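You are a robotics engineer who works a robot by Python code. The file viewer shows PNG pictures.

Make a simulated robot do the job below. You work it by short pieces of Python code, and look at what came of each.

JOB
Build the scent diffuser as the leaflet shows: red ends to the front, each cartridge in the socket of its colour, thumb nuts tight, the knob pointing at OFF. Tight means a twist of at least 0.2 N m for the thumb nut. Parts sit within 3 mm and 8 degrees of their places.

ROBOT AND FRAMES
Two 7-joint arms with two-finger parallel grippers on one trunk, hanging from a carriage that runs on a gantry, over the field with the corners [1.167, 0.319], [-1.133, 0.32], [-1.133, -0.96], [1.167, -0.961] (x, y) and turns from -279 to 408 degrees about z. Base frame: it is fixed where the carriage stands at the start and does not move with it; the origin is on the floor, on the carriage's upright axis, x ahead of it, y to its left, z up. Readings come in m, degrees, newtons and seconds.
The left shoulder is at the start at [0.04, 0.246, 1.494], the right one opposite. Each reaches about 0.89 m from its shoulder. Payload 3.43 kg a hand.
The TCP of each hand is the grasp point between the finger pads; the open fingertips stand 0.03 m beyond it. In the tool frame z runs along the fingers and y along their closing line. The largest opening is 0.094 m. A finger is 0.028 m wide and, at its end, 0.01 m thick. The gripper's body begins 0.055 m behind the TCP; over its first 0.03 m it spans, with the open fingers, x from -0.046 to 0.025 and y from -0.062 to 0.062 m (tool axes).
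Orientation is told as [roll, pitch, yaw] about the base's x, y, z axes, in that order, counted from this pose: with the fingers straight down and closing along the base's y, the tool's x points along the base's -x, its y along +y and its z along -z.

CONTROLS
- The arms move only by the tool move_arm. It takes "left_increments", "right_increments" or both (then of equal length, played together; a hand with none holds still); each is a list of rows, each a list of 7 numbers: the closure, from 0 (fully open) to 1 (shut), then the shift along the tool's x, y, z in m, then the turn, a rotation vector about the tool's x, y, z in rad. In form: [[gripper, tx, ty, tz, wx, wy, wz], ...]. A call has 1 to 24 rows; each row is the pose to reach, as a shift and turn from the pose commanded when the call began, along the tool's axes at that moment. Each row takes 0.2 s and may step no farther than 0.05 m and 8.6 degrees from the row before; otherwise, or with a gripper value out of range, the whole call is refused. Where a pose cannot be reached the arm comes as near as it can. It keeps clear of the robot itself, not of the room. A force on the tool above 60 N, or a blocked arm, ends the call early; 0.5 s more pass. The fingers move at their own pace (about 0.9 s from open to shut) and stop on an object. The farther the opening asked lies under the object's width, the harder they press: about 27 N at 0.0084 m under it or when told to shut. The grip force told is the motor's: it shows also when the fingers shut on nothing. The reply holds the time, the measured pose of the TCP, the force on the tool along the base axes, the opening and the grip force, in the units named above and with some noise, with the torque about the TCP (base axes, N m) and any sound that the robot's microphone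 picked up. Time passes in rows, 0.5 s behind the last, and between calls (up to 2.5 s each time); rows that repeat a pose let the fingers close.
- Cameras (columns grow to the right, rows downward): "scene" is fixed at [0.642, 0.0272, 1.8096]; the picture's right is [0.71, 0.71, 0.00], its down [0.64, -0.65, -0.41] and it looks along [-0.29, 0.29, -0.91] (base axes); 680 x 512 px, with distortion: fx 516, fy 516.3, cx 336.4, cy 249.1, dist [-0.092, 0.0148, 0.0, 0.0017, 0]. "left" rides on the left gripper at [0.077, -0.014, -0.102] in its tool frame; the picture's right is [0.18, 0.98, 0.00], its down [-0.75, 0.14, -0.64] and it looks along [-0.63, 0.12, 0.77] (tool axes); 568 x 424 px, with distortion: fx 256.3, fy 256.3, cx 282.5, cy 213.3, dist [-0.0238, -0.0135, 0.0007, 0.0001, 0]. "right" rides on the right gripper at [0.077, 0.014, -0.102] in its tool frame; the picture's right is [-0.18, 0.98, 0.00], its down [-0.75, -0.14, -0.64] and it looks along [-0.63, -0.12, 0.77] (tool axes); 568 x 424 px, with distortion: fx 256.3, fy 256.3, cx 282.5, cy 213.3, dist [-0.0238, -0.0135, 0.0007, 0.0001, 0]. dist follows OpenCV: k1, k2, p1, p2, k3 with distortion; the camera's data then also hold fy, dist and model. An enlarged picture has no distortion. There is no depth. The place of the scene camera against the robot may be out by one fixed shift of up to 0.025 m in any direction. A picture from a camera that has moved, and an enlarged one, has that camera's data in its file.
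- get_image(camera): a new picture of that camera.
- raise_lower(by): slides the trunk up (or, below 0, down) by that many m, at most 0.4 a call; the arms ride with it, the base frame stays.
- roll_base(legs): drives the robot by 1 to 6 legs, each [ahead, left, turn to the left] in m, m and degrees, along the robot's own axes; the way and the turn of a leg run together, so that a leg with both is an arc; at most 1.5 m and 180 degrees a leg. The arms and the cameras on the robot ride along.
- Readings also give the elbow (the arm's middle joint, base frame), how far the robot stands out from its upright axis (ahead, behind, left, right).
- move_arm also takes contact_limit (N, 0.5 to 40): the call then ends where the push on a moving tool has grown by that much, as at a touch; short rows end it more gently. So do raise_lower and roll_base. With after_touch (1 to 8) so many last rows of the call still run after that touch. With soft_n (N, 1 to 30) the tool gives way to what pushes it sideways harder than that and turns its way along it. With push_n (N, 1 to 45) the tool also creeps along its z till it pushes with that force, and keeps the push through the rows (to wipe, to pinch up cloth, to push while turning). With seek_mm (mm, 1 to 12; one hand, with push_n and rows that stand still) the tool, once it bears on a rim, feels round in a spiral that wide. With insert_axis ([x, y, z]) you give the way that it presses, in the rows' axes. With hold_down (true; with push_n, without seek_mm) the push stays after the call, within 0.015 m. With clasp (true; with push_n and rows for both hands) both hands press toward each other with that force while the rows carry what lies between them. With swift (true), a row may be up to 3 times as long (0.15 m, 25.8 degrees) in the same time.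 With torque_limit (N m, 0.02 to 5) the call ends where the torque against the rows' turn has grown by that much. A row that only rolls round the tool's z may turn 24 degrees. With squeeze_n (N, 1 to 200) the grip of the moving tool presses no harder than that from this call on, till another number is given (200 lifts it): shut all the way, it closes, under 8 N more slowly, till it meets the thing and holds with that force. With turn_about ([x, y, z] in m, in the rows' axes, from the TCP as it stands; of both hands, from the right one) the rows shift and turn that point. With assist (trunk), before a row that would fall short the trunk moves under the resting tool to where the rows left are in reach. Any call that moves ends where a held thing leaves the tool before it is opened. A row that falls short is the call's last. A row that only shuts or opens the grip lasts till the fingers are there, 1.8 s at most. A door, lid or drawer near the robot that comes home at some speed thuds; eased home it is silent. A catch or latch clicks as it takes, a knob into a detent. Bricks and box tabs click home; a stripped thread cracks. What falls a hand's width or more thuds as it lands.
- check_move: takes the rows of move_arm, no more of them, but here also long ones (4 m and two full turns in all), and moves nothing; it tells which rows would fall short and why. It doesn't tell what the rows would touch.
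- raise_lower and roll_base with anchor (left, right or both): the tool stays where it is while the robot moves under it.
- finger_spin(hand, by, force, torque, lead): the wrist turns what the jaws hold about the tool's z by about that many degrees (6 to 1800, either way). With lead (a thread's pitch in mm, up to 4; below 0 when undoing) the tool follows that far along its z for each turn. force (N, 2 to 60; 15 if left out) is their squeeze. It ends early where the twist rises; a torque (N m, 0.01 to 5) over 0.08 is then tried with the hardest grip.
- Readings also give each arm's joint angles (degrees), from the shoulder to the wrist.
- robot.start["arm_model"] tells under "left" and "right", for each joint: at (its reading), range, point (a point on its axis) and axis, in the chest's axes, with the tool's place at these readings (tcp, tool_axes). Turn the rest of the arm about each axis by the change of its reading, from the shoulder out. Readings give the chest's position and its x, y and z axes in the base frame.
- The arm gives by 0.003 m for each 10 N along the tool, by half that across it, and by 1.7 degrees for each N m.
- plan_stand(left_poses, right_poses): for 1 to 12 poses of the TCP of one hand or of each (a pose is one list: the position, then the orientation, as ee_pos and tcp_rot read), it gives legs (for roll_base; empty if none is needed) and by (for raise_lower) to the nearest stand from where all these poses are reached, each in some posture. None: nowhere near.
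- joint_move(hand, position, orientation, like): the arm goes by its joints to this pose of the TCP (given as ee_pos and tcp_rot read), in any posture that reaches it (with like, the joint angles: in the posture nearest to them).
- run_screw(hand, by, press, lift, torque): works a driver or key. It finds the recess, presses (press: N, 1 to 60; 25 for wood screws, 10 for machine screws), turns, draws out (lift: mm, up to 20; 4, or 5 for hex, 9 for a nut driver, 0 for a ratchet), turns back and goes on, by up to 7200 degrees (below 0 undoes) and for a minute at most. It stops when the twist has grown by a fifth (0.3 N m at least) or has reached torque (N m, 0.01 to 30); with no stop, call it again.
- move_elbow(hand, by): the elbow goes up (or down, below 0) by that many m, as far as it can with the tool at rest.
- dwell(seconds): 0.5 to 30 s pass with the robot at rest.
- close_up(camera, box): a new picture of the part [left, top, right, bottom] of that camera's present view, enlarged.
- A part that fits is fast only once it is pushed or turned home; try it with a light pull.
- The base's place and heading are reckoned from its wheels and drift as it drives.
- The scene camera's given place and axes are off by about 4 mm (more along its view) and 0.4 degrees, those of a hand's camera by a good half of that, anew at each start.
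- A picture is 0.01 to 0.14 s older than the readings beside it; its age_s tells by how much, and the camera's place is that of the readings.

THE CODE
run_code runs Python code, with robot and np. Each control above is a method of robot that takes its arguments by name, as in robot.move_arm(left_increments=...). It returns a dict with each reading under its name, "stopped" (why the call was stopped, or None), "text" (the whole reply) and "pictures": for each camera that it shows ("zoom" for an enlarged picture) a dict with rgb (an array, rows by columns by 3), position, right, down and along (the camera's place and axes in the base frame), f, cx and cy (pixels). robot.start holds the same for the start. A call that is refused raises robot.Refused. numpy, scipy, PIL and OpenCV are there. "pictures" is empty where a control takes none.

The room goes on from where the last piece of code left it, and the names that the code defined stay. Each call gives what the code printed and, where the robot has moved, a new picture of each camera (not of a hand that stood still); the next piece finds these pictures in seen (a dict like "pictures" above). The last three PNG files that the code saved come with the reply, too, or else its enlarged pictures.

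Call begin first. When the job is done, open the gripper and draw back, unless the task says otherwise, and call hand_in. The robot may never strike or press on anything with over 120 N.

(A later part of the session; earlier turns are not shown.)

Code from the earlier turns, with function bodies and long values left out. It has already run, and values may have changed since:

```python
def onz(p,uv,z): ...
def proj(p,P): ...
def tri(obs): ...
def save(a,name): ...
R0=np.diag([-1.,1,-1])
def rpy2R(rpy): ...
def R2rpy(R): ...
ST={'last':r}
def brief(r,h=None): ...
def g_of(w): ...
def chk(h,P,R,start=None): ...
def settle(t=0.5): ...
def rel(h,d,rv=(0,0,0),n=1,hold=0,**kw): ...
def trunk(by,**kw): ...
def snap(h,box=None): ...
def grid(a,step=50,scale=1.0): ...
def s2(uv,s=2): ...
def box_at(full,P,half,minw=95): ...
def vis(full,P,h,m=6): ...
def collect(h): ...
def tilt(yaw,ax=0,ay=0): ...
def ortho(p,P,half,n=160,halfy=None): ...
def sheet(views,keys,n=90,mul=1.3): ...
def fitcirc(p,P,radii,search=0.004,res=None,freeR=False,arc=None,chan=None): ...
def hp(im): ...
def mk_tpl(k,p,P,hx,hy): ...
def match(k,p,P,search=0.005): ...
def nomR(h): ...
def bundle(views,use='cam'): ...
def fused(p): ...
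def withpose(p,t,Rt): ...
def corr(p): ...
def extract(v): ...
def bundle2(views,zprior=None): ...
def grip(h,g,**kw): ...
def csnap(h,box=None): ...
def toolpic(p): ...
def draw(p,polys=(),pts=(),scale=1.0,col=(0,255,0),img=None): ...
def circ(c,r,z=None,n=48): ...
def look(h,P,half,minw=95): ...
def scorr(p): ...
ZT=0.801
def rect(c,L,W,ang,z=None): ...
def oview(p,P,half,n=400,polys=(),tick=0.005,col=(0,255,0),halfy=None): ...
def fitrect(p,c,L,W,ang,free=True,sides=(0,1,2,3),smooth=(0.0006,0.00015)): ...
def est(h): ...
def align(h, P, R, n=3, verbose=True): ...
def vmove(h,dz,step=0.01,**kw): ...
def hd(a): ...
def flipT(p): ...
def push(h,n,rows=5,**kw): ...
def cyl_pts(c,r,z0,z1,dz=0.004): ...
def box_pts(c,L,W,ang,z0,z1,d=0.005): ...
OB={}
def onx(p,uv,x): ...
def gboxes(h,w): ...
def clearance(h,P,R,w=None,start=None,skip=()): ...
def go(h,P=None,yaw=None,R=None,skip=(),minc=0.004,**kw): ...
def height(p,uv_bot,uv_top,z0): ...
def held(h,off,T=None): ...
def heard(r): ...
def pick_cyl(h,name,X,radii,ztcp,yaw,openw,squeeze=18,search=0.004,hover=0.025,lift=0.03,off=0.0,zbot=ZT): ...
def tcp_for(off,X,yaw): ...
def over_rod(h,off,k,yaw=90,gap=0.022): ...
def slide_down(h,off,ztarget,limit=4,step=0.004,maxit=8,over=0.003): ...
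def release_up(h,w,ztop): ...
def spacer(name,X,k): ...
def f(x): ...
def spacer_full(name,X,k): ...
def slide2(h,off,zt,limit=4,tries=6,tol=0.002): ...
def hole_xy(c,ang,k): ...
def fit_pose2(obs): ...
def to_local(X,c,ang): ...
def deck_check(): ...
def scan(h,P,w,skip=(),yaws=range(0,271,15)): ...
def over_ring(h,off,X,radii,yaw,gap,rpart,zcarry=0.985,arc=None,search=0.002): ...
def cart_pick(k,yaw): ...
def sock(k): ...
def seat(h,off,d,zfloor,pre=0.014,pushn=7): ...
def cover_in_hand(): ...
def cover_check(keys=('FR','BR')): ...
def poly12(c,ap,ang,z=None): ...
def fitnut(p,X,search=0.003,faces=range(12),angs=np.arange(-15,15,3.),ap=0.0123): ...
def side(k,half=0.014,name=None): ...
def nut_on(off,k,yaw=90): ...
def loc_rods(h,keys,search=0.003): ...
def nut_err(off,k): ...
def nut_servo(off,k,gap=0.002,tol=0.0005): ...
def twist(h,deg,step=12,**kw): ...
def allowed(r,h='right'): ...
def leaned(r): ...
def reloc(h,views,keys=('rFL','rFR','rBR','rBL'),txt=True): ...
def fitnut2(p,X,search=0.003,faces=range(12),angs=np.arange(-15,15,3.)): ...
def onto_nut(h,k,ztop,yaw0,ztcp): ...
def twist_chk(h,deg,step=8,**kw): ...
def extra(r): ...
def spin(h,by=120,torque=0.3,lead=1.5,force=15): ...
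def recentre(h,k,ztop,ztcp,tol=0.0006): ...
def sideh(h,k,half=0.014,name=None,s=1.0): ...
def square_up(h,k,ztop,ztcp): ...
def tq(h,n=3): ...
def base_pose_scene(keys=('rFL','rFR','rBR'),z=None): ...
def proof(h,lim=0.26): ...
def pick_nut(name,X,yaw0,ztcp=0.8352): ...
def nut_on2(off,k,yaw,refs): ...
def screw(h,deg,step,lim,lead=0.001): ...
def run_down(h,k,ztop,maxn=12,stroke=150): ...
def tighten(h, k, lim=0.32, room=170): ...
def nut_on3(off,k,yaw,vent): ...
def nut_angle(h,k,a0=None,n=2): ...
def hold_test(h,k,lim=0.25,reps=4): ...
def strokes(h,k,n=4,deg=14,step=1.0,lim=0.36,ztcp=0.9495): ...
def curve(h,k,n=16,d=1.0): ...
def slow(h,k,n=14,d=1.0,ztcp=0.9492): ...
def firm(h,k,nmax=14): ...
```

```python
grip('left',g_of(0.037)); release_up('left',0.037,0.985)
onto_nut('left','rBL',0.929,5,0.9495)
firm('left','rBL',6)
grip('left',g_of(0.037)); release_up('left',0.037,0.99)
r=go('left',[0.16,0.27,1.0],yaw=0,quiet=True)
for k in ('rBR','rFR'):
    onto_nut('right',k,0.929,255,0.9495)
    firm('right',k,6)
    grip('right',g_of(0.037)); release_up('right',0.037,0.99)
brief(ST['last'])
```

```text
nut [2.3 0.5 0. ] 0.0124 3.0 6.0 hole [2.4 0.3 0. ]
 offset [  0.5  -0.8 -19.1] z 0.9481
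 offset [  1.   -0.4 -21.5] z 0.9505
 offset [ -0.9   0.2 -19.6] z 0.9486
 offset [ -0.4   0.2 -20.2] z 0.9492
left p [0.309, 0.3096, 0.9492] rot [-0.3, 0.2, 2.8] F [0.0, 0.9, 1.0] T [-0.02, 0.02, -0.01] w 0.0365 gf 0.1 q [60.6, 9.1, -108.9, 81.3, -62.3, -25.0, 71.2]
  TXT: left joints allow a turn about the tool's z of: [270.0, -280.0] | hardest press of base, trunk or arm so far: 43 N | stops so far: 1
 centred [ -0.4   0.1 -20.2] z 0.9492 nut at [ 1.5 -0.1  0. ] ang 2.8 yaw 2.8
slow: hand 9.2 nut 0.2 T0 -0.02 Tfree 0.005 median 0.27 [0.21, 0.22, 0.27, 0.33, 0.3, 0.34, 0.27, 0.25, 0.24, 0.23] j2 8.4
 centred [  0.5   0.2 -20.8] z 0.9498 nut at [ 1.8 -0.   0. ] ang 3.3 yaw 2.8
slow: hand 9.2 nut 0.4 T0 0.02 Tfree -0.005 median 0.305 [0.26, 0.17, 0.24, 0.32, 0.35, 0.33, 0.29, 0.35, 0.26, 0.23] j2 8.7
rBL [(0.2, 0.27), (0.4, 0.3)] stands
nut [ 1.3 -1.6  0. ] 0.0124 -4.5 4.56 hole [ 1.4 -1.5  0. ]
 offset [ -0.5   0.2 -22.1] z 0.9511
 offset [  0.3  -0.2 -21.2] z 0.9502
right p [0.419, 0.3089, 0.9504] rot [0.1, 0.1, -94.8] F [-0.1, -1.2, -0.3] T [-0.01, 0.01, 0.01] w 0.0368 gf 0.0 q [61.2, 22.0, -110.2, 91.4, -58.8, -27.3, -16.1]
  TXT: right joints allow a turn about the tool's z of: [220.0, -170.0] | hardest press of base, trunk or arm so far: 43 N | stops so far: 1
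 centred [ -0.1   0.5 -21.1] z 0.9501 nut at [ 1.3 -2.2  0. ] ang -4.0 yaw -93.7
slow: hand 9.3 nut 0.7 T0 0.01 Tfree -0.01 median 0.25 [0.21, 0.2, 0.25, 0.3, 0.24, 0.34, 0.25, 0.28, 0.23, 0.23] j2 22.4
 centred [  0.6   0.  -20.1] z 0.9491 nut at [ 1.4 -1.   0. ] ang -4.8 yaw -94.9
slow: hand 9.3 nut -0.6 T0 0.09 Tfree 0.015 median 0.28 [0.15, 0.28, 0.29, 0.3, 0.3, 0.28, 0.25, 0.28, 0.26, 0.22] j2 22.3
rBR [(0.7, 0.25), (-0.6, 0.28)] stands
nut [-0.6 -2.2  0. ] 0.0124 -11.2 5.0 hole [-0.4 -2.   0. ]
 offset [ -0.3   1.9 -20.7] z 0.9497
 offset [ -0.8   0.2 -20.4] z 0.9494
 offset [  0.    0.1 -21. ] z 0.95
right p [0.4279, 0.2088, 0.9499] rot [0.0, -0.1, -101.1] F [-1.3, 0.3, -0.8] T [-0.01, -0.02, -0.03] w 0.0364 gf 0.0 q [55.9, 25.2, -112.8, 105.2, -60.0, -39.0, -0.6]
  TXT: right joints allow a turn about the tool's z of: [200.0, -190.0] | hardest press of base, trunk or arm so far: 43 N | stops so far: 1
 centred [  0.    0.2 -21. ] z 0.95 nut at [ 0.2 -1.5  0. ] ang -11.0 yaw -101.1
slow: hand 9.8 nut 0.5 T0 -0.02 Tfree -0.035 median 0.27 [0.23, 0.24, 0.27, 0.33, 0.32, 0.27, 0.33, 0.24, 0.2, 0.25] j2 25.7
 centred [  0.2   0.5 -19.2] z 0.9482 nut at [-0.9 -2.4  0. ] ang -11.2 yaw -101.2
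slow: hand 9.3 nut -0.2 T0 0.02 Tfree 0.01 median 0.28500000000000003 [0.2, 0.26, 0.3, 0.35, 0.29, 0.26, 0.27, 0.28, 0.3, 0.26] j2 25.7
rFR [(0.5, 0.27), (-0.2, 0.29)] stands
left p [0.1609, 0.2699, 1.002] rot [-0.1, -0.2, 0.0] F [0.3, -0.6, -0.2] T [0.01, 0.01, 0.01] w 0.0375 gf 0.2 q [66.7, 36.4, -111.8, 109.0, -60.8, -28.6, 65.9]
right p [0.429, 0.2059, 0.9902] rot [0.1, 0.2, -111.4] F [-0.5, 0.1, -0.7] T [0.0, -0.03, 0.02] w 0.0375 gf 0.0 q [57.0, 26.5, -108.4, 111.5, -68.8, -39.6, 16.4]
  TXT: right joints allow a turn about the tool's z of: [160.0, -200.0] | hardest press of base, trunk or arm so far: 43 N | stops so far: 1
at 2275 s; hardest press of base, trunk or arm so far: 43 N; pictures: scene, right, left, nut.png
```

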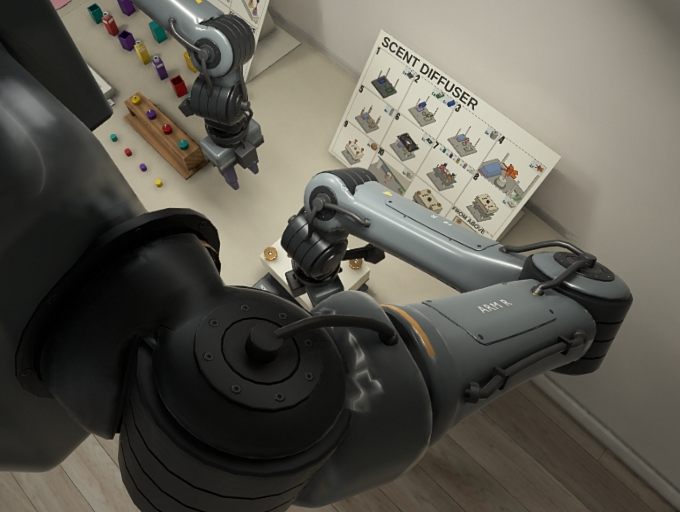

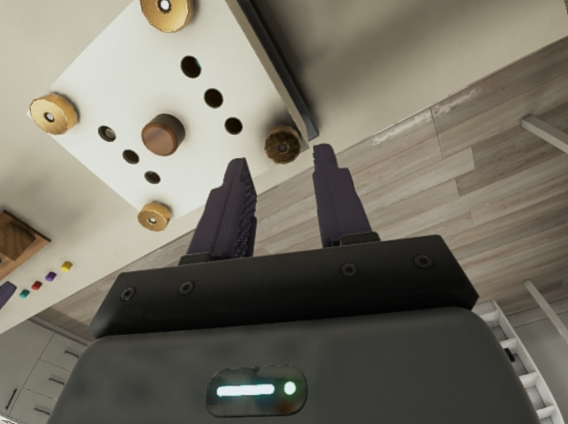

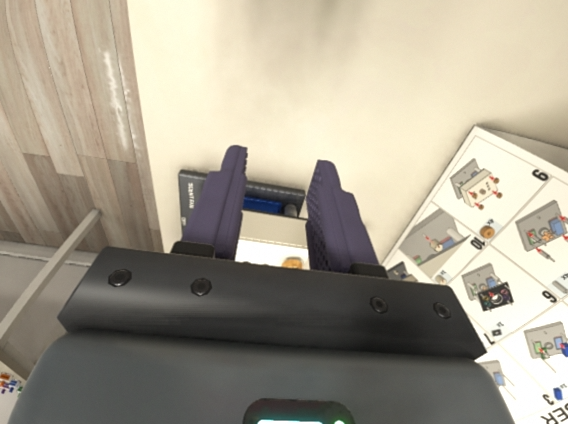

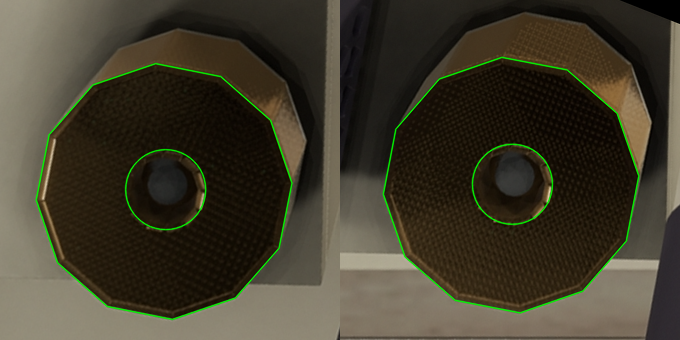

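```python
r=go('right',[0.58,0.24,1.0],yaw=250,quiet=True)
print({k:(np.round(v.min(0),3).tolist(),np.round(v.max(0),3).tolist()) for k,v in OB.items()})
a=robot.close_up(camera='left',box=[385,190,505,290])['pictures']['zoom']['rgb']
save(a[::-1,::-1].copy(),'step10.png')
b=robot.close_up(camera='scene',box=[355,145,425,205])['pictures']['zoom']['rgb']; save(b,'step10s.png')
b=robot.close_up(camera='scene',box=[430,190,510,260])['pictures']['zoom']['rgb']; save(b,'aboves.png')
```

```text
{'rBL': ([0.304, 0.307, 0.817], [0.31, 0.313, 0.928]), 'rBR': ([0.414, 0.306, 0.817], [0.42, 0.312, 0.928]), 'rFL': ([0.293, 0.207, 0.817], [0.299, 0.213, 0.928]), 'rFR': ([0.425, 0.206, 0.817], [0.431, 0.212, 0.928]), 'leaflet': ([0.15, 0.513, 0.801], [0.573, 0.659, 1.07]), 'knob': ([0.328, 0.423, 0.801], [0.347, 0.442, 0.821]), 'ycup': ([-0.12, 0.358, 0.801], [-0.08, 0.397, 0.861]), 'rcup': ([-0.158, 0.434, 0.801], [-0.118, 0.473, 0.861]), 'tbot': ([-0.198, 0.36, 0.801], [-0.162, 0.396, 0.876]), 'rack': ([-0.275, 0.223, 0.801], [-0.045, 0.303, 0.87]), 'deck': ([0.282, 0.194, 0.863], [0.442, 0.324, 0.878]), 'cover': ([0.281, 0.193, 0.868], [0.443, 0.325, 0.916]), 'coverknob': ([0.35, 0.247, 0.916], [0.375, 0.272, 0.934]), 'nBL': ([0.295, 0.297, 0.915], [0.32, 0.322, 0.929]), 'nFR': ([0.416, 0.196, 0.915], [0.441, 0.222, 0.929]), 'nFL': ([0.284, 0.197, 0.915], [0.309, 0.222, 0.929]), 'nBR': ([0.405, 0.297, 0.915], [0.43, 0.322, 0.929])}
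at 2277 s; hardest press of base, trunk or arm so far: 43 N; pictures: scene, right, step10.png, step10s.png, aboves.png
```

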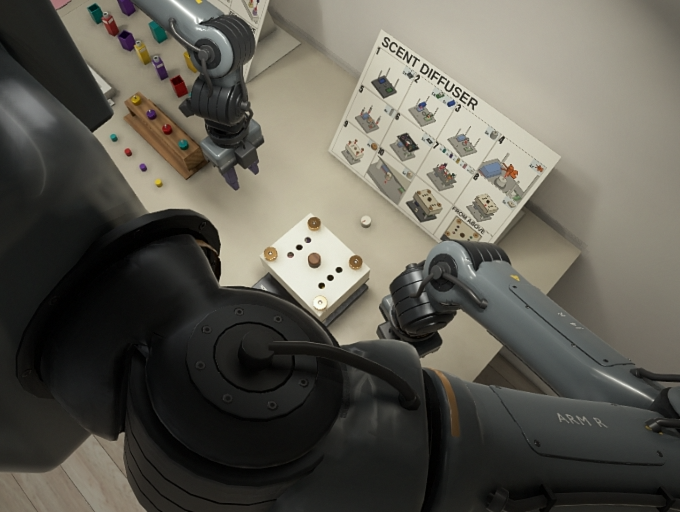

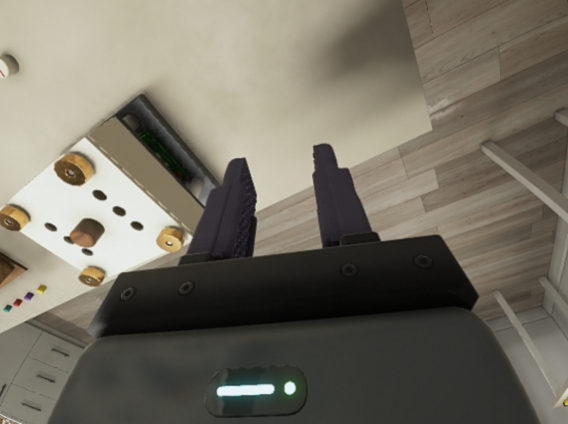

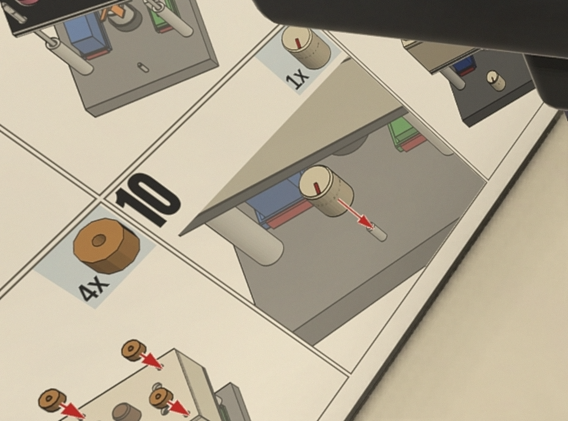

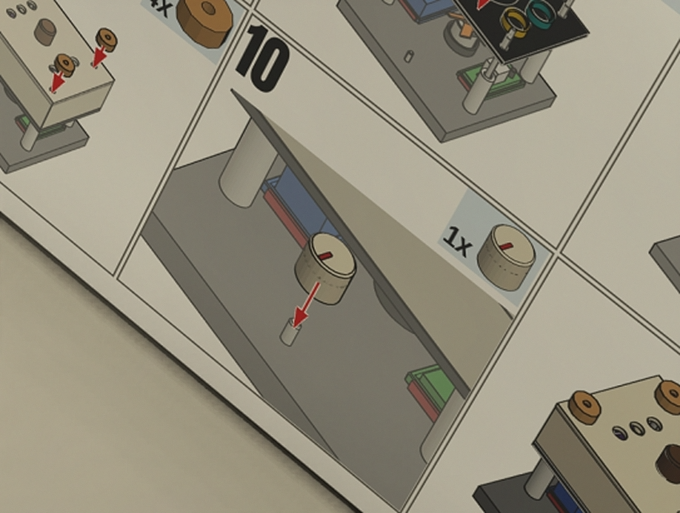

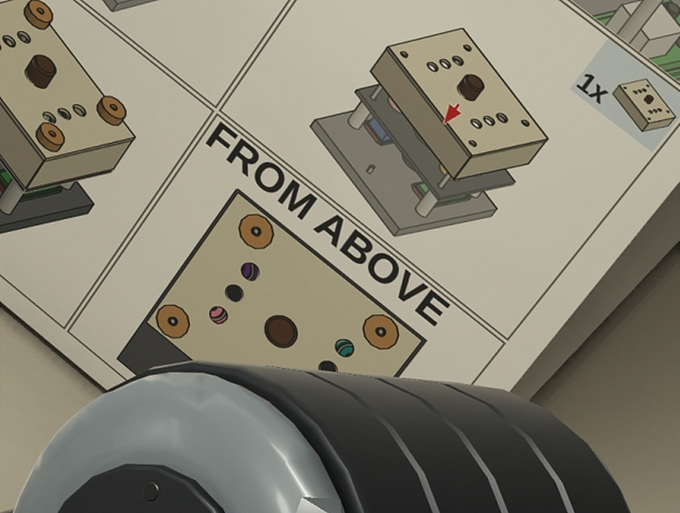

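```python
KN=np.array([0.337,0.432,0.817])
r=go('left',[0.25,0.40,0.99],yaw=0,g=g_of(0.06),quiet=True)
r=go('left',[0.335,0.425,0.95],yaw=0,quiet=True); settle(); brief(r,'left')
kA=look('left',KN-[0,0,0.006],0.02)
r=go('left',[0.255,0.42,0.93],yaw=0,quiet=True); settle(); brief(r,'left')
kB=look('left',KN-[0,0,0.006],0.02)
save(kA['rgb'],'kA.png'); save(kB['rgb'],'kB.png')
```

```text
left p [0.3371, 0.424, 0.9504] rot [0.1, 0.3, -0.1] F [-0.3, 0.0, 0.2] T [0.0, -0.01, 0.03] w 0.0603 gf 0.0 q [63.1, -4.5, -108.2, 49.3, -61.0, -10.8, 52.9]
  TXT: left joints allow a turn about the tool's z of: [250.0, -220.0] | hardest press of base, trunk or arm so far: 43 N | stops so far: 1
left p [0.2551, 0.4186, 0.9304] rot [0.3, 0.1, 0.2] F [0.7, -0.5, -0.1] T [-0.01, 0.05, -0.01] w 0.0603 gf 0.2 q [63.2, 7.9, -110.4, 60.2, -56.2, -12.0, 51.4]
  TXT: left joints allow a turn about the tool's z of: [250.0, -260.0] | hardest press of base, trunk or arm so far: 43 N | stops so far: 1
at 2282 s; hardest press of base, trunk or arm so far: 43 N; pictures: scene, left, kA.png, kB.png
```

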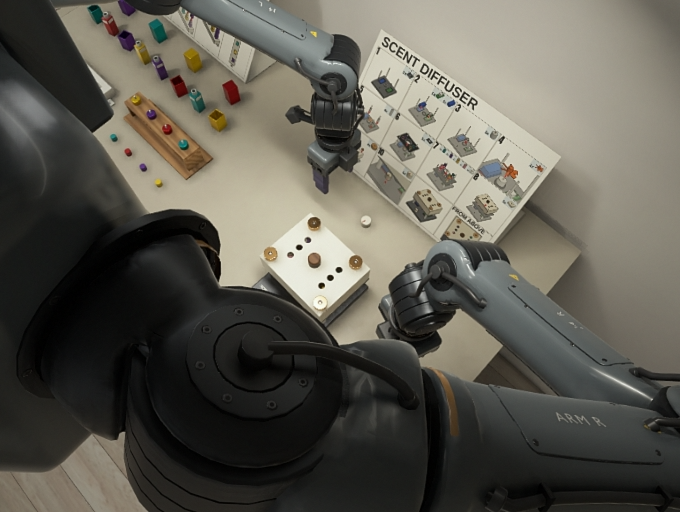

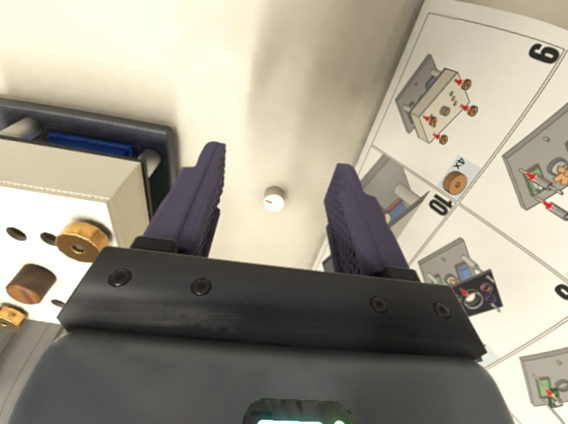

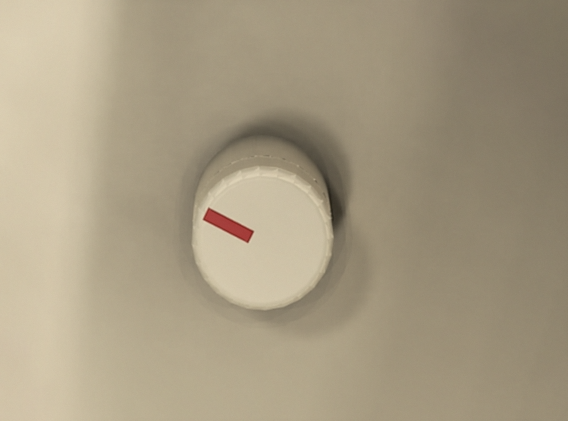

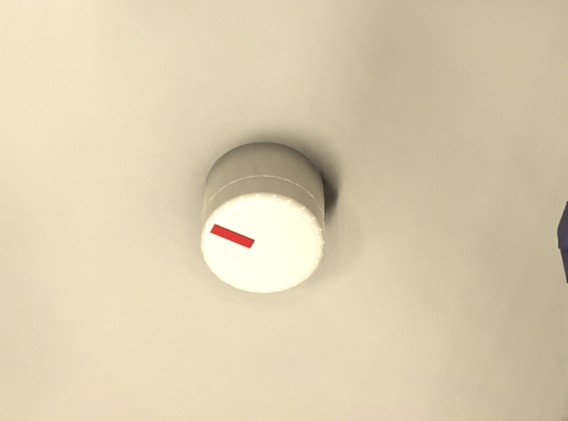

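```python
def redpix(p,near=None,rad=None):
    im=p['rgb'].astype(float); m=(im[...,0]>1.7*im[...,1])&(im[...,0]>1.6*im[...,2])&(im[...,0]>50)
    v,u=np.nonzero(m); uv=np.c_[u,v].astype(float)
    if near is not None: uv=uv[np.linalg.norm(uv-near,axis=1)<rad]
    return uv
def mark(p,C,z):
    c=np.array(proj(p,np.array([C[0],C[1],z]))).ravel()[:2]; e=np.array(proj(p,np.array([C[0]+0.011,C[1],z]))).ravel()[:2]; e2=np.array(proj(p,np.array([C[0],C[1]+0.011,z]))).ravel()[:2]
    uv=redpix(p,c,max(np.linalg.norm(e-c),np.linalg.norm(e2-c))); X=np.array([onz(p,q,z) for q in uv[::2]])[:,:2]; m=X.mean(0); w,V=np.linalg.eigh(np.cov((X-m).T)); d=V[:,1]
    if d@(m-C[:2])<0: d=-d
    return np.degrees(np.arctan2(d[1],d[0]))%360, np.degrees(np.arctan2(*(m-C[:2])[::-1]))%360, m, np.sqrt(12*w)
M,res=tri([(kA,redpix(kA).mean(0)),(kB,redpix(kB).mean(0))]); print(M,res)
ims=[]
for p in (kA,kB):
    c,rr,s=fitcirc(p,[0.337,0.432,M[2]-0.0003],[0.010],search=0.004,freeR=True); print(c,rr,s,mark(p,c,M[2]))
    ims.append(draw(p,[circ(c,rr[0]),circ(c,rr[0],ZT)]))
save(np.hstack(ims),'k.png')
```

```text
[0.3375 0.4232 0.8196] [0.0001, 0.0001]
[0.3394 0.4292 0.8193] [0.0102] 2.4656578076347815 (np.float64(253.18293603942445), np.float64(251.52823201823608), array([0.3375, 0.4233]), array([0.0019, 0.0076]))
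[0.3384 0.4286 0.8193] [0.0109] 3.1674174681416867 (np.float64(253.43635308156954), np.float64(259.9647815707464), array([0.3375, 0.4231]), array([0.0019, 0.0077]))
at 2282 s; hardest press of base, trunk or arm so far: 43 N; pictures: k.png
```

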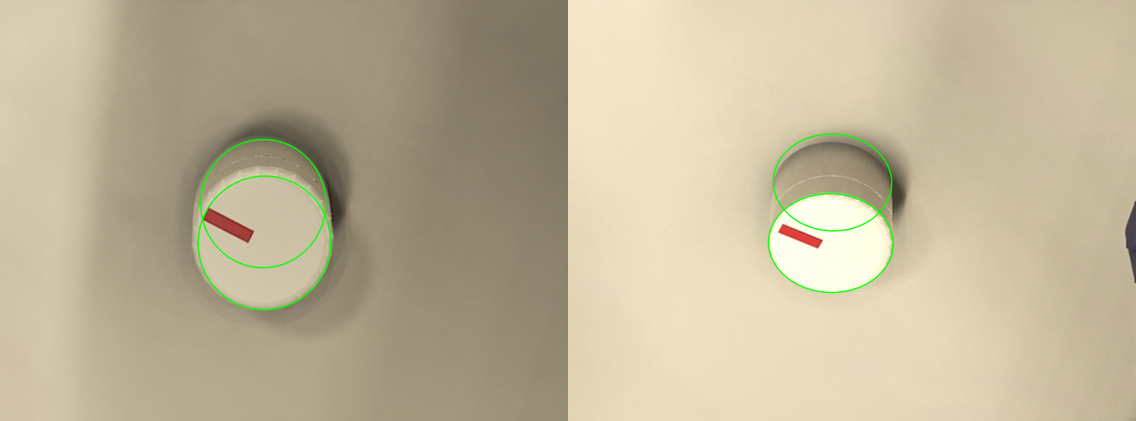

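```python
r=go('left',[0.24,0.38,1.02],yaw=0,quiet=True)
r=trunk(-0.07); brief(r)
print([l for l in r['text'].split('\n') if l.startswith(('chest','trunk','stands'))])
SH=np.array([0.3620,0.1755,0.817])
def kpose(C,t,head=270,yoff=0.004,tipz=0.009):
    # C: centre of the knob's bottom; wrist leans toward 'head'; camera on the far side
    R=tilt(head,0,t); z=R[:,2]; tip=np.array(C)+[0,0,tipz]-yoff*hd(head)
    return tip-0.03*z,R
P,R=kpose(SH,30); print(P,R.round(2),R2rpy(R))
KN=np.array([0.339,0.429,ZT])
for t in (10,15,20,25,30,35):
    out=[]
    for C,head in ((SH,270),(SH+[0,0,0.016],270),(KN,253.3)):
        P,R=kpose(C,t,head); old=ST['last']['left_gripper_width']; ST['last']['left_gripper_width']=0.032
        out.append(clearance('left',P,R,start=(P+[0,0,0.002],R),skip=('knob',))); ST['last']['left_gripper_width']=old
    print(t,out)
for h in ('left','right'):
    P,R=kpose(SH,30); print(h,chk(h,P,R))
```

```text
left p [0.2413, 0.3823, 0.9502] rot [-0.2, 0.1, -0.1] F [-0.6, 0.7, -0.1] T [0.03, 0.0, 0.05] w 0.0603 gf 0.0 q [70.7, 18.9, -106.2, 86.4, -66.4, -16.7, 63.9]
right p [0.5785, 0.2427, 0.9299] rot [0.1, -0.1, -109.8] F [-0.3, -0.3, -0.1] T [-0.04, -0.01, -0.01] w 0.0375 gf 0.2 q [62.1, 54.1, -111.2, 117.2, -55.5, -33.4, -11.9]
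  TXT: hardest press of base, trunk or arm so far: 43 N | stops so far: 1
['trunk travel left (down, up): [-0.682, 0.099]', 'stands out: [0.511, 0.094, 0.403, 0.58]', 'chest position: [0.3391, -0.0424, 1.4498]', 'chest axes: [[-0.0445, 0.999, 0.0001], [-0.999, -0.0445, 0.0], [0.0, -0.0001, 1.0]]']
[0.362  0.1645 0.852 ] [[ 0.    1.    0.  ]
 [ 0.87 -0.    0.5 ]
 [ 0.5   0.   -0.87]] [  0.  30. -90.]
10 [(0.0041, 'cover', np.float64(0.0)), (0.0037, 'cover', np.float64(1.0)), (0.012, 'cover', np.float64(1.0))]
15 [(0.0085, 'deck', np.float64(0.0)), (0.0054, 'deck', np.float64(0.0)), (0.0024, 'cover', np.float64(1.0))]
20 [(0.011, 'deck', np.float64(0.0)), (0.0066, 'deck', np.float64(0.0)), (0.0, 'cover', np.float64(0.0))]
25 [(0.0134, 'deck', np.float64(0.0)), (0.0076, 'deck', np.float64(0.0)), (0.0, 'cover', np.float64(0.0))]
30 [(0.0156, 'deck', np.float64(0.0)), (0.0085, 'deck', np.float64(0.0)), (0.0, 'rBL', np.float64(0.0))]
35 [(0.018, 'deck', np.float64(0.0)), (0.0092, 'deck', np.float64(0.0)), (0.0, 'rBL', np.float64(0.0))]
left every row is in reach
right every row is in reach
at 2284 s; hardest press of base, trunk or arm so far: 43 N; pictures: scene, right, left
```

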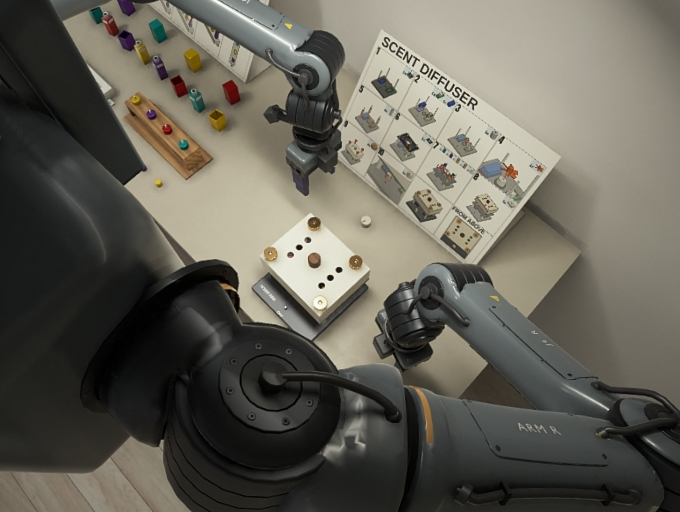

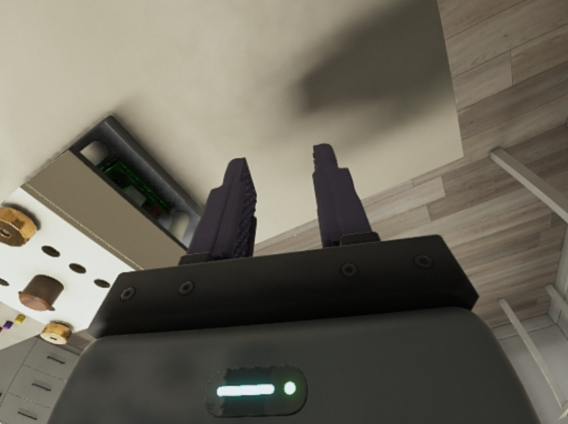

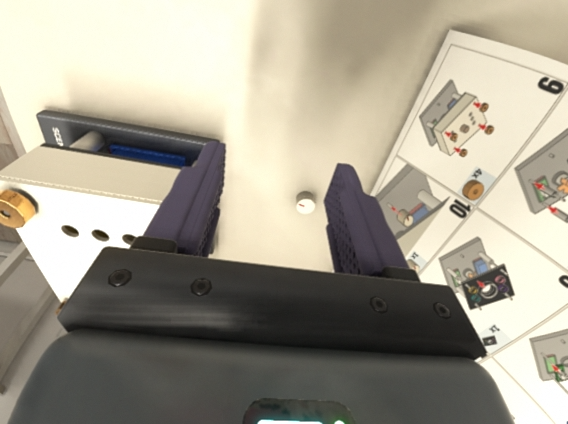

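```python
P,R=kpose(SH,30)
r=go('right',[0.55,0.14,0.90],R=R,quiet=True,step=0.02); brief(r,'right')
r=go('right',[0.362,0.145,0.895],R=R,quiet=True,step=0.02); brief(r,'right'); print(leaned(r)); settle()
sA=look('right',SH+[0,-0.004,0.004],0.024)
r=go('right',[0.362,0.160,0.868],R=R,quiet=True,step=0.01); brief(r,'right'); settle()
sB=look('right',SH+[0,-0.004,0.004],0.024)
save(draw(sA,[circ(SH,0.003,0.827)]),'sA.png'); save(draw(sB,[circ(SH,0.003,0.827)]),'sB.png')
```

```text
right p [0.5499, 0.1406, 0.8984] rot [0.3, 30.0, -89.9] F [-1.3, 0.0, 0.5] T [0.03, 0.02, -0.01] w 0.0375 gf 0.0 q [38.5, 39.8, -146.3, 117.8, 83.4, -64.4, -124.6]
  TXT: right joints allow a turn about the tool's z of: [320.0, -40.0] | hardest press of base, trunk or arm so far: 43 N | stops so far: 1
right p [0.3626, 0.1476, 0.8955] rot [-0.4, 30.2, -90.2] F [0.1, 0.2, 0.0] T [0.03, 0.02, 0.01] w 0.0375 gf 0.1 q [-5.8, 16.4, -87.6, 102.8, 84.5, -54.5, -172.9]
  TXT: right joints allow a turn about the tool's z of: [270.0, 0.0] | hardest press of base, trunk or arm so far: 43 N | stops so far: 1
[]
right p [0.3626, 0.1589, 0.8688] rot [0.2, 29.9, -90.0] F [-0.4, -0.3, -0.8] T [0.02, 0.01, 0.0] w 0.0375 gf 0.0 q [-7.1, 16.4, -82.9, 98.4, 74.6, -53.7, -166.2]
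  TXT: right joints allow a turn about the tool's z of: [200.0, -220.0] | hardest press of base, trunk or arm so far: 43 N | stops so far: 1
at 2291 s; hardest press of base, trunk or arm so far: 43 N; pictures: scene, right, sA.png, sB.png
```

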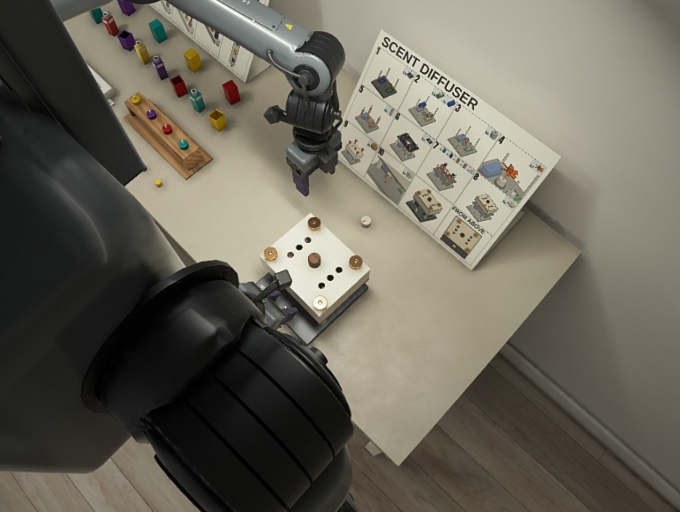

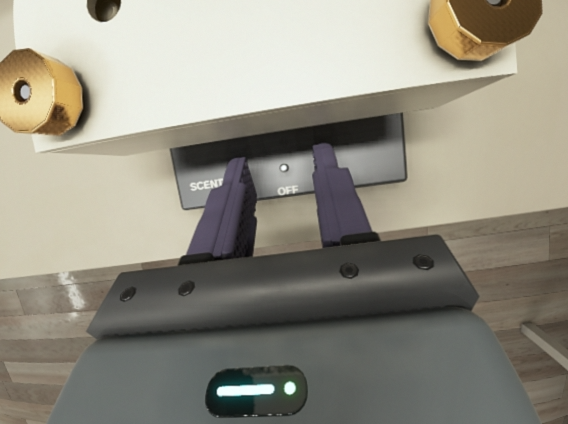

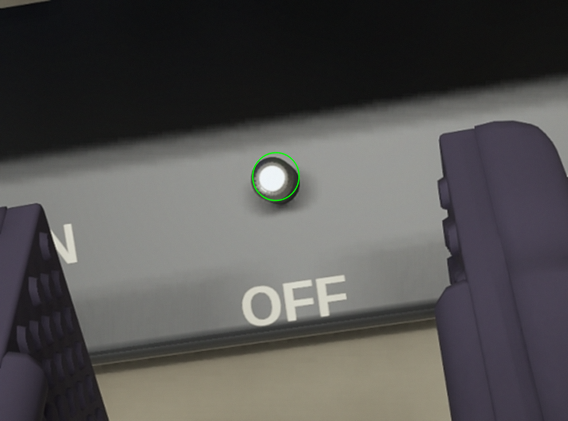

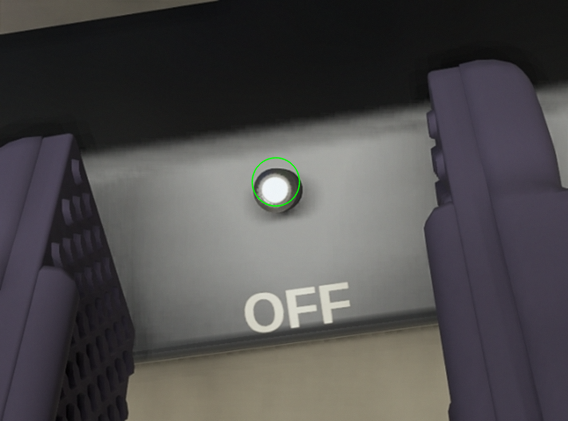

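```python
r=ST['last']; print({k:r[k] for k in r if 'elbow' in k})
print([ (j['range']) for j in robot.start['arm_model']['right']['joints']] if 'joints' in robot.start['arm_model']['right'] else robot.start['arm_model']['right'])
for p in (sA,sB):
    c,rr,s=fitcirc(p,[0.362,0.1755,0.827],[0.0018],search=0.002,freeR=True); print(c,rr,s,p['T'][0])
P,R=kpose(SH,30)
r=go('right',[0.362,0.145,0.885],R=R,quiet=True,step=0.01)
r=go('right',[0.53,0.15,0.90],R=R,quiet=True,step=0.02); brief(r,'right'); print({k:r[k] for k in r if 'elbow' in k})
```

```text
{'left_elbow': [-0.0007, 0.2942, 1.3305], 'right_elbow': [0.6476, -0.0247, 1.1169]}
{'at': [13.55, -8.32, -43.71, 98.66, 8.38, -114.37, 36.59], 'range': [[-66.0, 170.0], [-23.0, 147.0], [-147.0, 147.0], [2.0, 144.0], [-84.0, 84.0], [-115.0, 115.0], [-172.0, 172.0]], 'point': [[0.04, -0.1732, 0.0], [0.04, -0.2462, 0.0], [0.0636, -0.2315, -0.0978], [0.1398, -0.1758, -0.3176], [0.3303, 0.0171, -0.2304], [0.3875, 0.0595, -0.1982], [0.3875, 0.0595, -0.2532]], 'axis': [[0.0, -1.0, 0.0], [-0.9722, 0.0, -0.2342], [0.2317, 0.1448, -0.9619], [0.6962, -0.7153, 0.0601], [0.3314, 0.2461, -0.9108], [0.5961, -0.8029, -0.0001], [0.0, 0.0001, -1.0]], 'slides': [False, False, False, False, False, False, False], 'tcp': [0.3875, 0.0595, -0.3882], 'tool_axes': [[-1.0, 0.0001, 0.0], [0.0001, 1.0, 0.0001], [0.0, 0.0001, -1.0]]}
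[0.3615 0.1754 0.827 ] [0.0016] 5.63282322216142 [0.3628 0.1468 0.8957]
[0.3617 0.1748 0.827 ] [0.0018] 5.347950493924891 [0.3625 0.1576 0.8693]
right p [0.5294, 0.1488, 0.9001] rot [0.1, 29.7, -90.1] F [0.0, 0.2, -0.1] T [-0.02, -0.03, 0.01] w 0.0375 gf 0.1 q [-11.9, 47.9, -79.2, 120.1, 61.1, -50.9, -150.1]
  TXT: right joints allow a turn about the tool's z of: [360.0, -30.0] | hardest press of base, trunk or arm so far: 43 N | stops so far: 1
{'left_elbow': [-0.0007, 0.2942, 1.3305], 'right_elbow': [0.8153, -0.0282, 1.2042]}
at 2294 s; hardest press of base, trunk or arm so far: 43 N; pictures: scene, right
```

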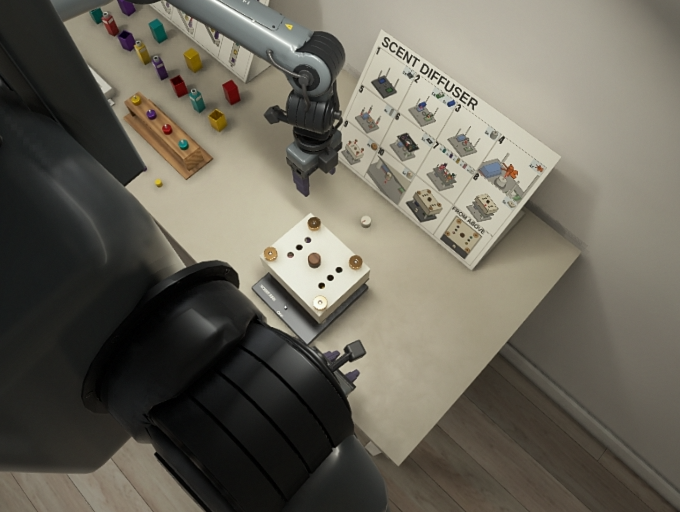

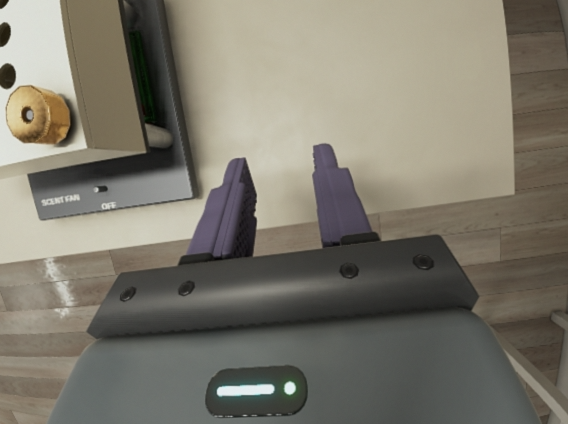

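```python
SH=np.array([0.3616,0.1752,0.817])
r=go('left',[0.14,0.32,0.96],yaw=0,quiet=True)
r=go('right',[0.55,0.28,0.96],yaw=230,quiet=True,step=0.02); brief(r,'right')
r=go('right',[0.50,0.42,0.96],yaw=163.3,quiet=True,step=0.02); brief(r,'right')
r=go('right',[0.339,0.429,0.93],yaw=163.3,g=g_of(0.04),quiet=True,step=0.02); brief(r,'right'); print(r['right_elbow']); settle()
p=look('right',KN+[0,0,0.016],0.018); c,rr,s=fitcirc(p,[0.339,0.429,0.8172],[0.011],search=0.004); print(c,s,mark(p,c,0.8178))
save(draw(p,[circ(c,0.011),circ(c,0.011,ZT)]),'k.png')
```

```text
right p [0.5497, 0.2796, 0.9603] rot [-0.2, 0.0, -129.8] F [-0.1, -0.8, -0.5] T [0.02, 0.0, 0.03] w 0.0375 gf 0.1 q [-20.2, -3.2, 1.3, 119.9, -14.3, -99.8, -126.0]
  TXT: right joints allow a turn about the tool's z of: [340.0, -50.0] | hardest press of base, trunk or arm so far: 43 N | stops so far: 1
right p [0.5009, 0.4202, 0.9587] rot [-0.1, 0.1, 163.0] F [-0.2, -0.4, -1.0] T [0.04, 0.03, 0.0] w 0.0375 gf 0.1 q [5.2, 0.9, -12.5, 95.4, 10.2, -100.5, -68.1]
  TXT: right joints allow a turn about the tool's z of: [50.0, -150.0] | hardest press of base, trunk or arm so far: 43 N | stops so far: 1
right p [0.3383, 0.428, 0.9305] rot [-0.1, 0.4, 163.5] F [-0.5, -0.4, -0.4] T [0.01, 0.05, -0.04] w 0.0402 gf 0.1 q [14.8, -7.5, -29.6, 76.3, 12.6, -93.1, -53.0]
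  TXT: right joints allow a turn about the tool's z of: [40.0, -280.0] | hardest press of base, trunk or arm so far: 43 N | stops so far: 1
[0.5211, 0.1159, 1.1326]
[0.3402 0.429  0.8172] 2.352632462470916 (np.float64(252.88562900653505), np.float64(249.94997168125656), array([0.3382, 0.4235]), array([0.0019, 0.0077]))
at 2303 s; hardest press of base, trunk or arm so far: 43 N; pictures: scene, right, left, k.png
```

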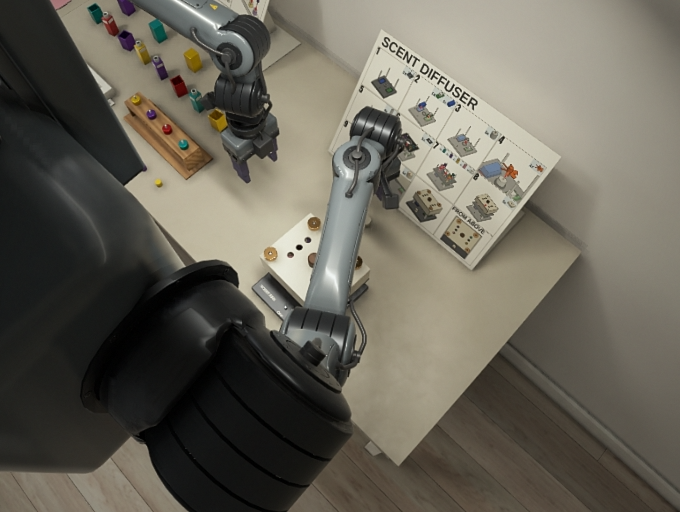

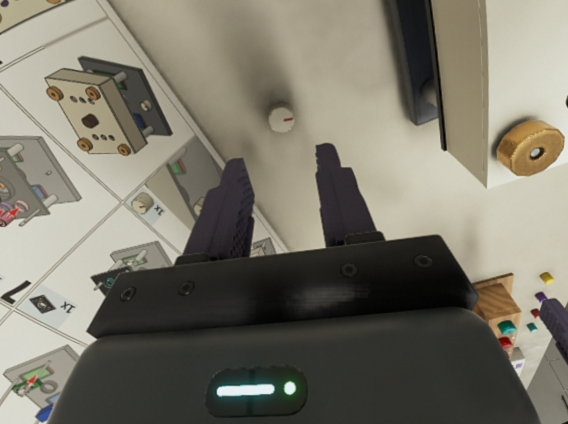

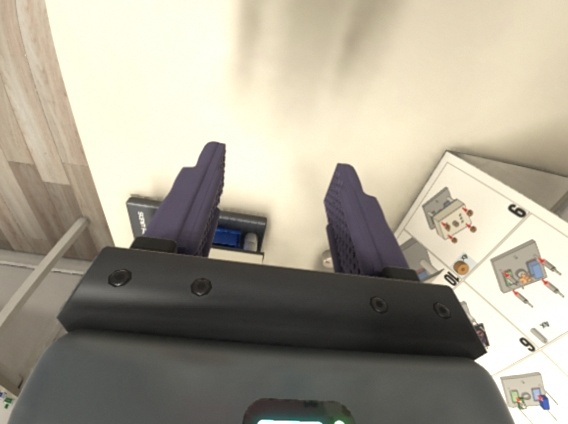

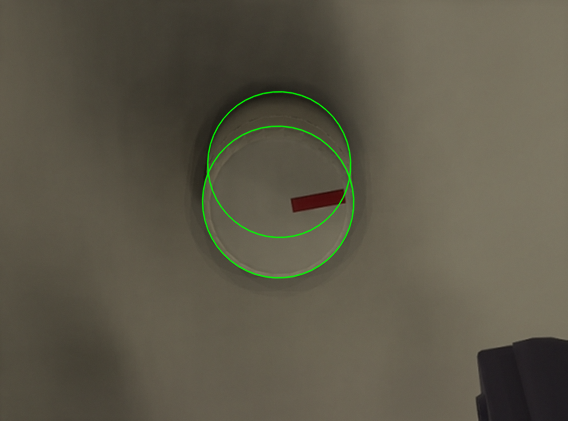

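```python
def knobat(p,C,z,rm=0.0058):
    a,a2,m,sz=mark(p,np.array(C),z); c=np.r_[m-rm*hd(a)[:2],z]; return c,a,sz
h='right'; K=np.array([0.3399,0.429,0.8178])
r=go(h,[K[0],K[1],0.865],yaw=163.3,quiet=True,step=0.012,skip=('knob',)); settle(); print(leaned(r),r['right_joint angles'],r['right_elbow'])
p=look(h,K,0.018); c,a,sz=knobat(p,K,0.8178); t,Rt=p['T']; print(c,a,sz,t)
print(chk(h,[c[0],c[1],0.835],rpy2R([0,0,163.3])))
r=rel(h,np.array([c[0],c[1],0.8355])-t,n=8,hold=1,contact_limit=3); brief(r,h)
assert not r['stopped']
p=look(h,K,0.018); c,a,sz=knobat(p,K,0.8178); t,Rt=p['T']; e=R0@(Rt.T@(c-t)); print(c,a,sz,t,(e*1000).round(1))
if abs(e[1])>0.0012 or abs(e[0])>0.002: rel(h,Rt@(R0@np.array([e[0],e[1],0])),hold=1)
r=grip(h,1.0,squeeze_n=12); zg=est(h)[0][2]; print('w',r['right_gripper_width'],r['right_gripper_force'],zg)
OB.pop('knob',None)
r=vmove(h,0.04); brief(r,h)
q=look(h,est(h)[0]-[0,0,zg-0.812],0.02); save(np.hstack([draw(p,[circ(c,0.011)]),q['rgb']]),'k.png')
```

```text
[] [15.7, -8.3, -25.9, 64.7, 0.1, -82.2, -44.0] [0.5146, 0.1218, 1.1377]
[0.3389 0.4294 0.8178] 253.1062245973323 [0.0017 0.0075] [0.3389 0.4292 0.8675]
every row is in reach
right p [0.3398, 0.4305, 0.8331] rot [0.1, -0.3, 163.5] F [-0.2, 0.1, -0.6] T [0.02, 0.02, 0.01] w 0.0402 gf 0.1 q [17.6, -9.1, -25.6, 56.4, -0.2, -76.0, -43.8]
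  TXT: right joints allow a turn about the tool's z of: [10.0, -270.0] | hardest press of base, trunk or arm so far: 43 N | stops so far: 1
[0.3391 0.4298 0.8178] 253.45681248168802 [0.0019 0.0078] [0.3395 0.4299 0.8339] [  0.3   0.2 -16.1]
w 0.0216 10.6 0.8337973664403027
right p [0.3393, 0.429, 0.8728] rot [0.1, -0.3, 163.5] F [-0.2, -0.3, 0.4] T [-0.01, 0.01, 0.0] w 0.0216 gf 10.6 q [15.4, -8.1, -26.0, 66.4, -0.4, -83.5, -43.4]
  TXT: right joints allow a turn about the tool's z of: [20.0, -270.0] | hardest press of base, trunk or arm so far: 43 N | stops so far: 1
at 2311 s; hardest press of base, trunk or arm so far: 43 N; pictures: scene, right, k.png
```

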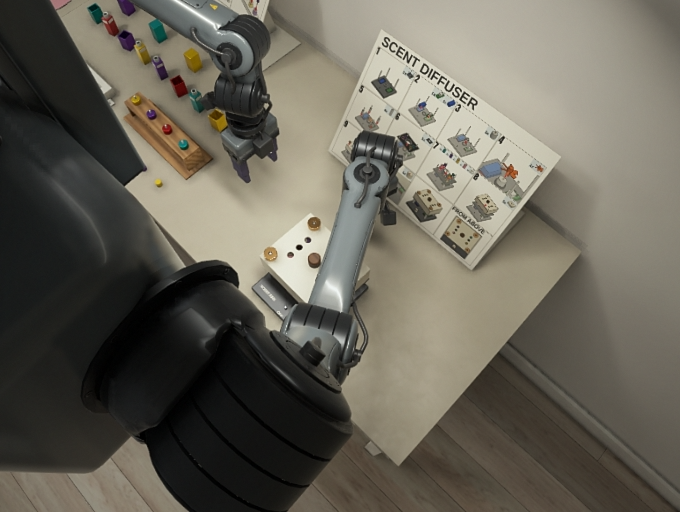

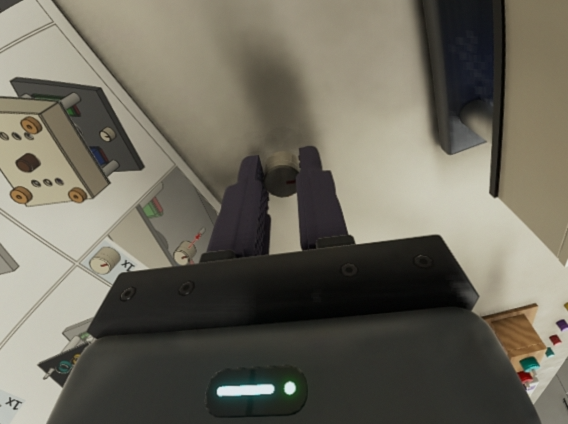

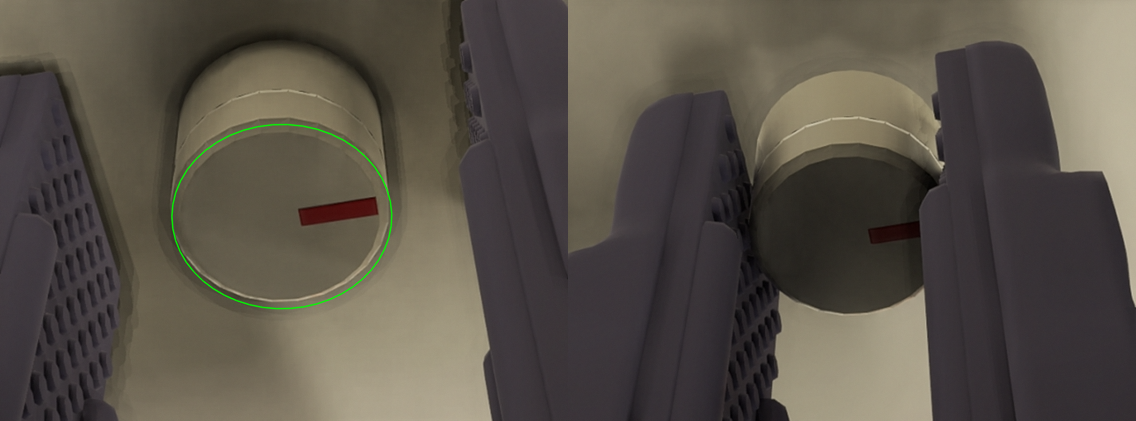

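```python
r=go(h,[0.345,0.429,0.97],yaw=163.3,quiet=True,step=0.015)
r=go(h,[0.53,0.40,0.97],yaw=170,quiet=True,step=0.02)
r=go(h,[0.55,0.23,0.90],yaw=180,quiet=True,step=0.02); brief(r,h)
r=go(h,[0.55,0.23,0.845],yaw=180,quiet=True,step=0.01); settle(); print(est(h)[0])
r=vmove(h,-0.015,step=0.001,contact_limit=2); brief(r,h); print(est(h)[0])
```

```text
right p [0.5507, 0.231, 0.8991] rot [0.0, 0.2, -179.9] F [-0.2, 0.3, 0.1] T [-0.02, 0.0, 0.02] w 0.0216 gf 10.8 q [-28.0, 1.5, -1.1, 115.7, -16.1, -87.7, -69.8]
  TXT: right joints allow a turn about the tool's z of: [310.0, -150.0] | hardest press of base, trunk or arm so far: 43 N | stops so far: 1
[0.5511 0.2288 0.845 ]
right p [0.5505, 0.2294, 0.8333] rot [-0.2, -0.3, -179.9] F [-0.2, 1.2, -0.5] T [0.02, -0.03, 0.01] w 0.0216 gf 10.0 q [-25.7, 5.6, -4.7, 103.9, -14.3, -77.1, -66.8]
STOPPED: stopped in row 13 (right hand): the force on the tool changed by as much as was asked; the commanded pose now lies on the row's line, as far along as the tool got
  TXT: right joints allow a turn about the tool's z of: [120.0, -210.0] | hardest press of base, trunk or arm so far: 43 N | stops so far: 1 | stopped in row 13 (right hand): the force on the tool changed by as much as was asked; the commanded pose now lies on the row's line, as far along as the tool got
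[0.5503 0.2293 0.834 ]
at 2323 s; hardest press of base, trunk or arm so far: 43 N; pictures: scene, right
```

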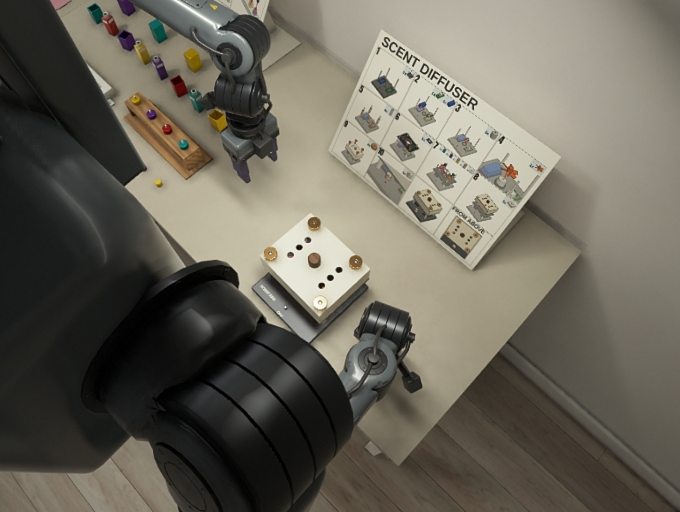

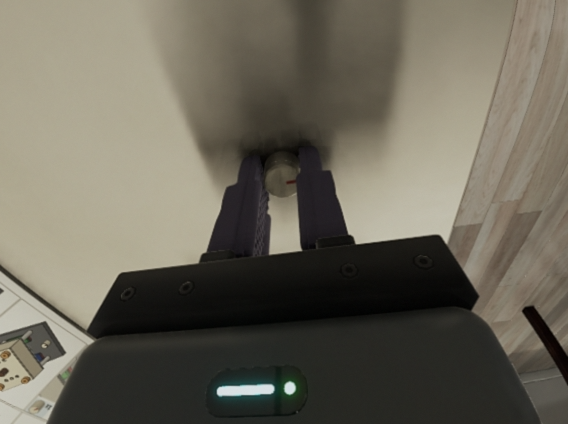

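```python
release_up(h,0.04,0.89)
K2=np.array([0.5503,0.2293,ZT])
P,R=kpose(K2,30,270,0.006,0.0098)
r=go(h,P+[0,0,0.05],R=R,quiet=True,astep=5); brief(r,h); print(r['right_elbow'],leaned(r))
r=go(h,P+[0,0,0.022],R=R,quiet=True,step=0.008); settle()
p=look(h,K2+[0,0,0.016],0.018); c,a,sz=knobat(p,K2,0.8178); print(c,a,sz,p['T'][0],R2rpy(p['T'][1]))
save(draw(p,[circ(c,0.011,0.817),circ(c,0.011,ZT)]),'k.png')
```

```text
right p [0.5509, 0.222, 0.8855] rot [0.4, 29.7, -89.8] F [1.1, 0.4, 0.2] T [-0.01, 0.04, -0.03] w 0.0405 gf 0.1 q [17.5, 55.1, -98.6, 116.3, 38.4, -58.3, -116.4]
  TXT: right joints allow a turn about the tool's z of: [360.0, -90.0] | hardest press of base, trunk or arm so far: 43 N | stops so far: 1
[0.8392, 0.0815, 1.2372] []
[0.5492 0.2279 0.8178] 271.2867480559671 [0.0023 0.008 ] [0.5487 0.2198 0.8602] [  0.0452  30.1252 -89.8389]
at 2332 s; hardest press of base, trunk or arm so far: 43 N; pictures: scene, right, k.png
```

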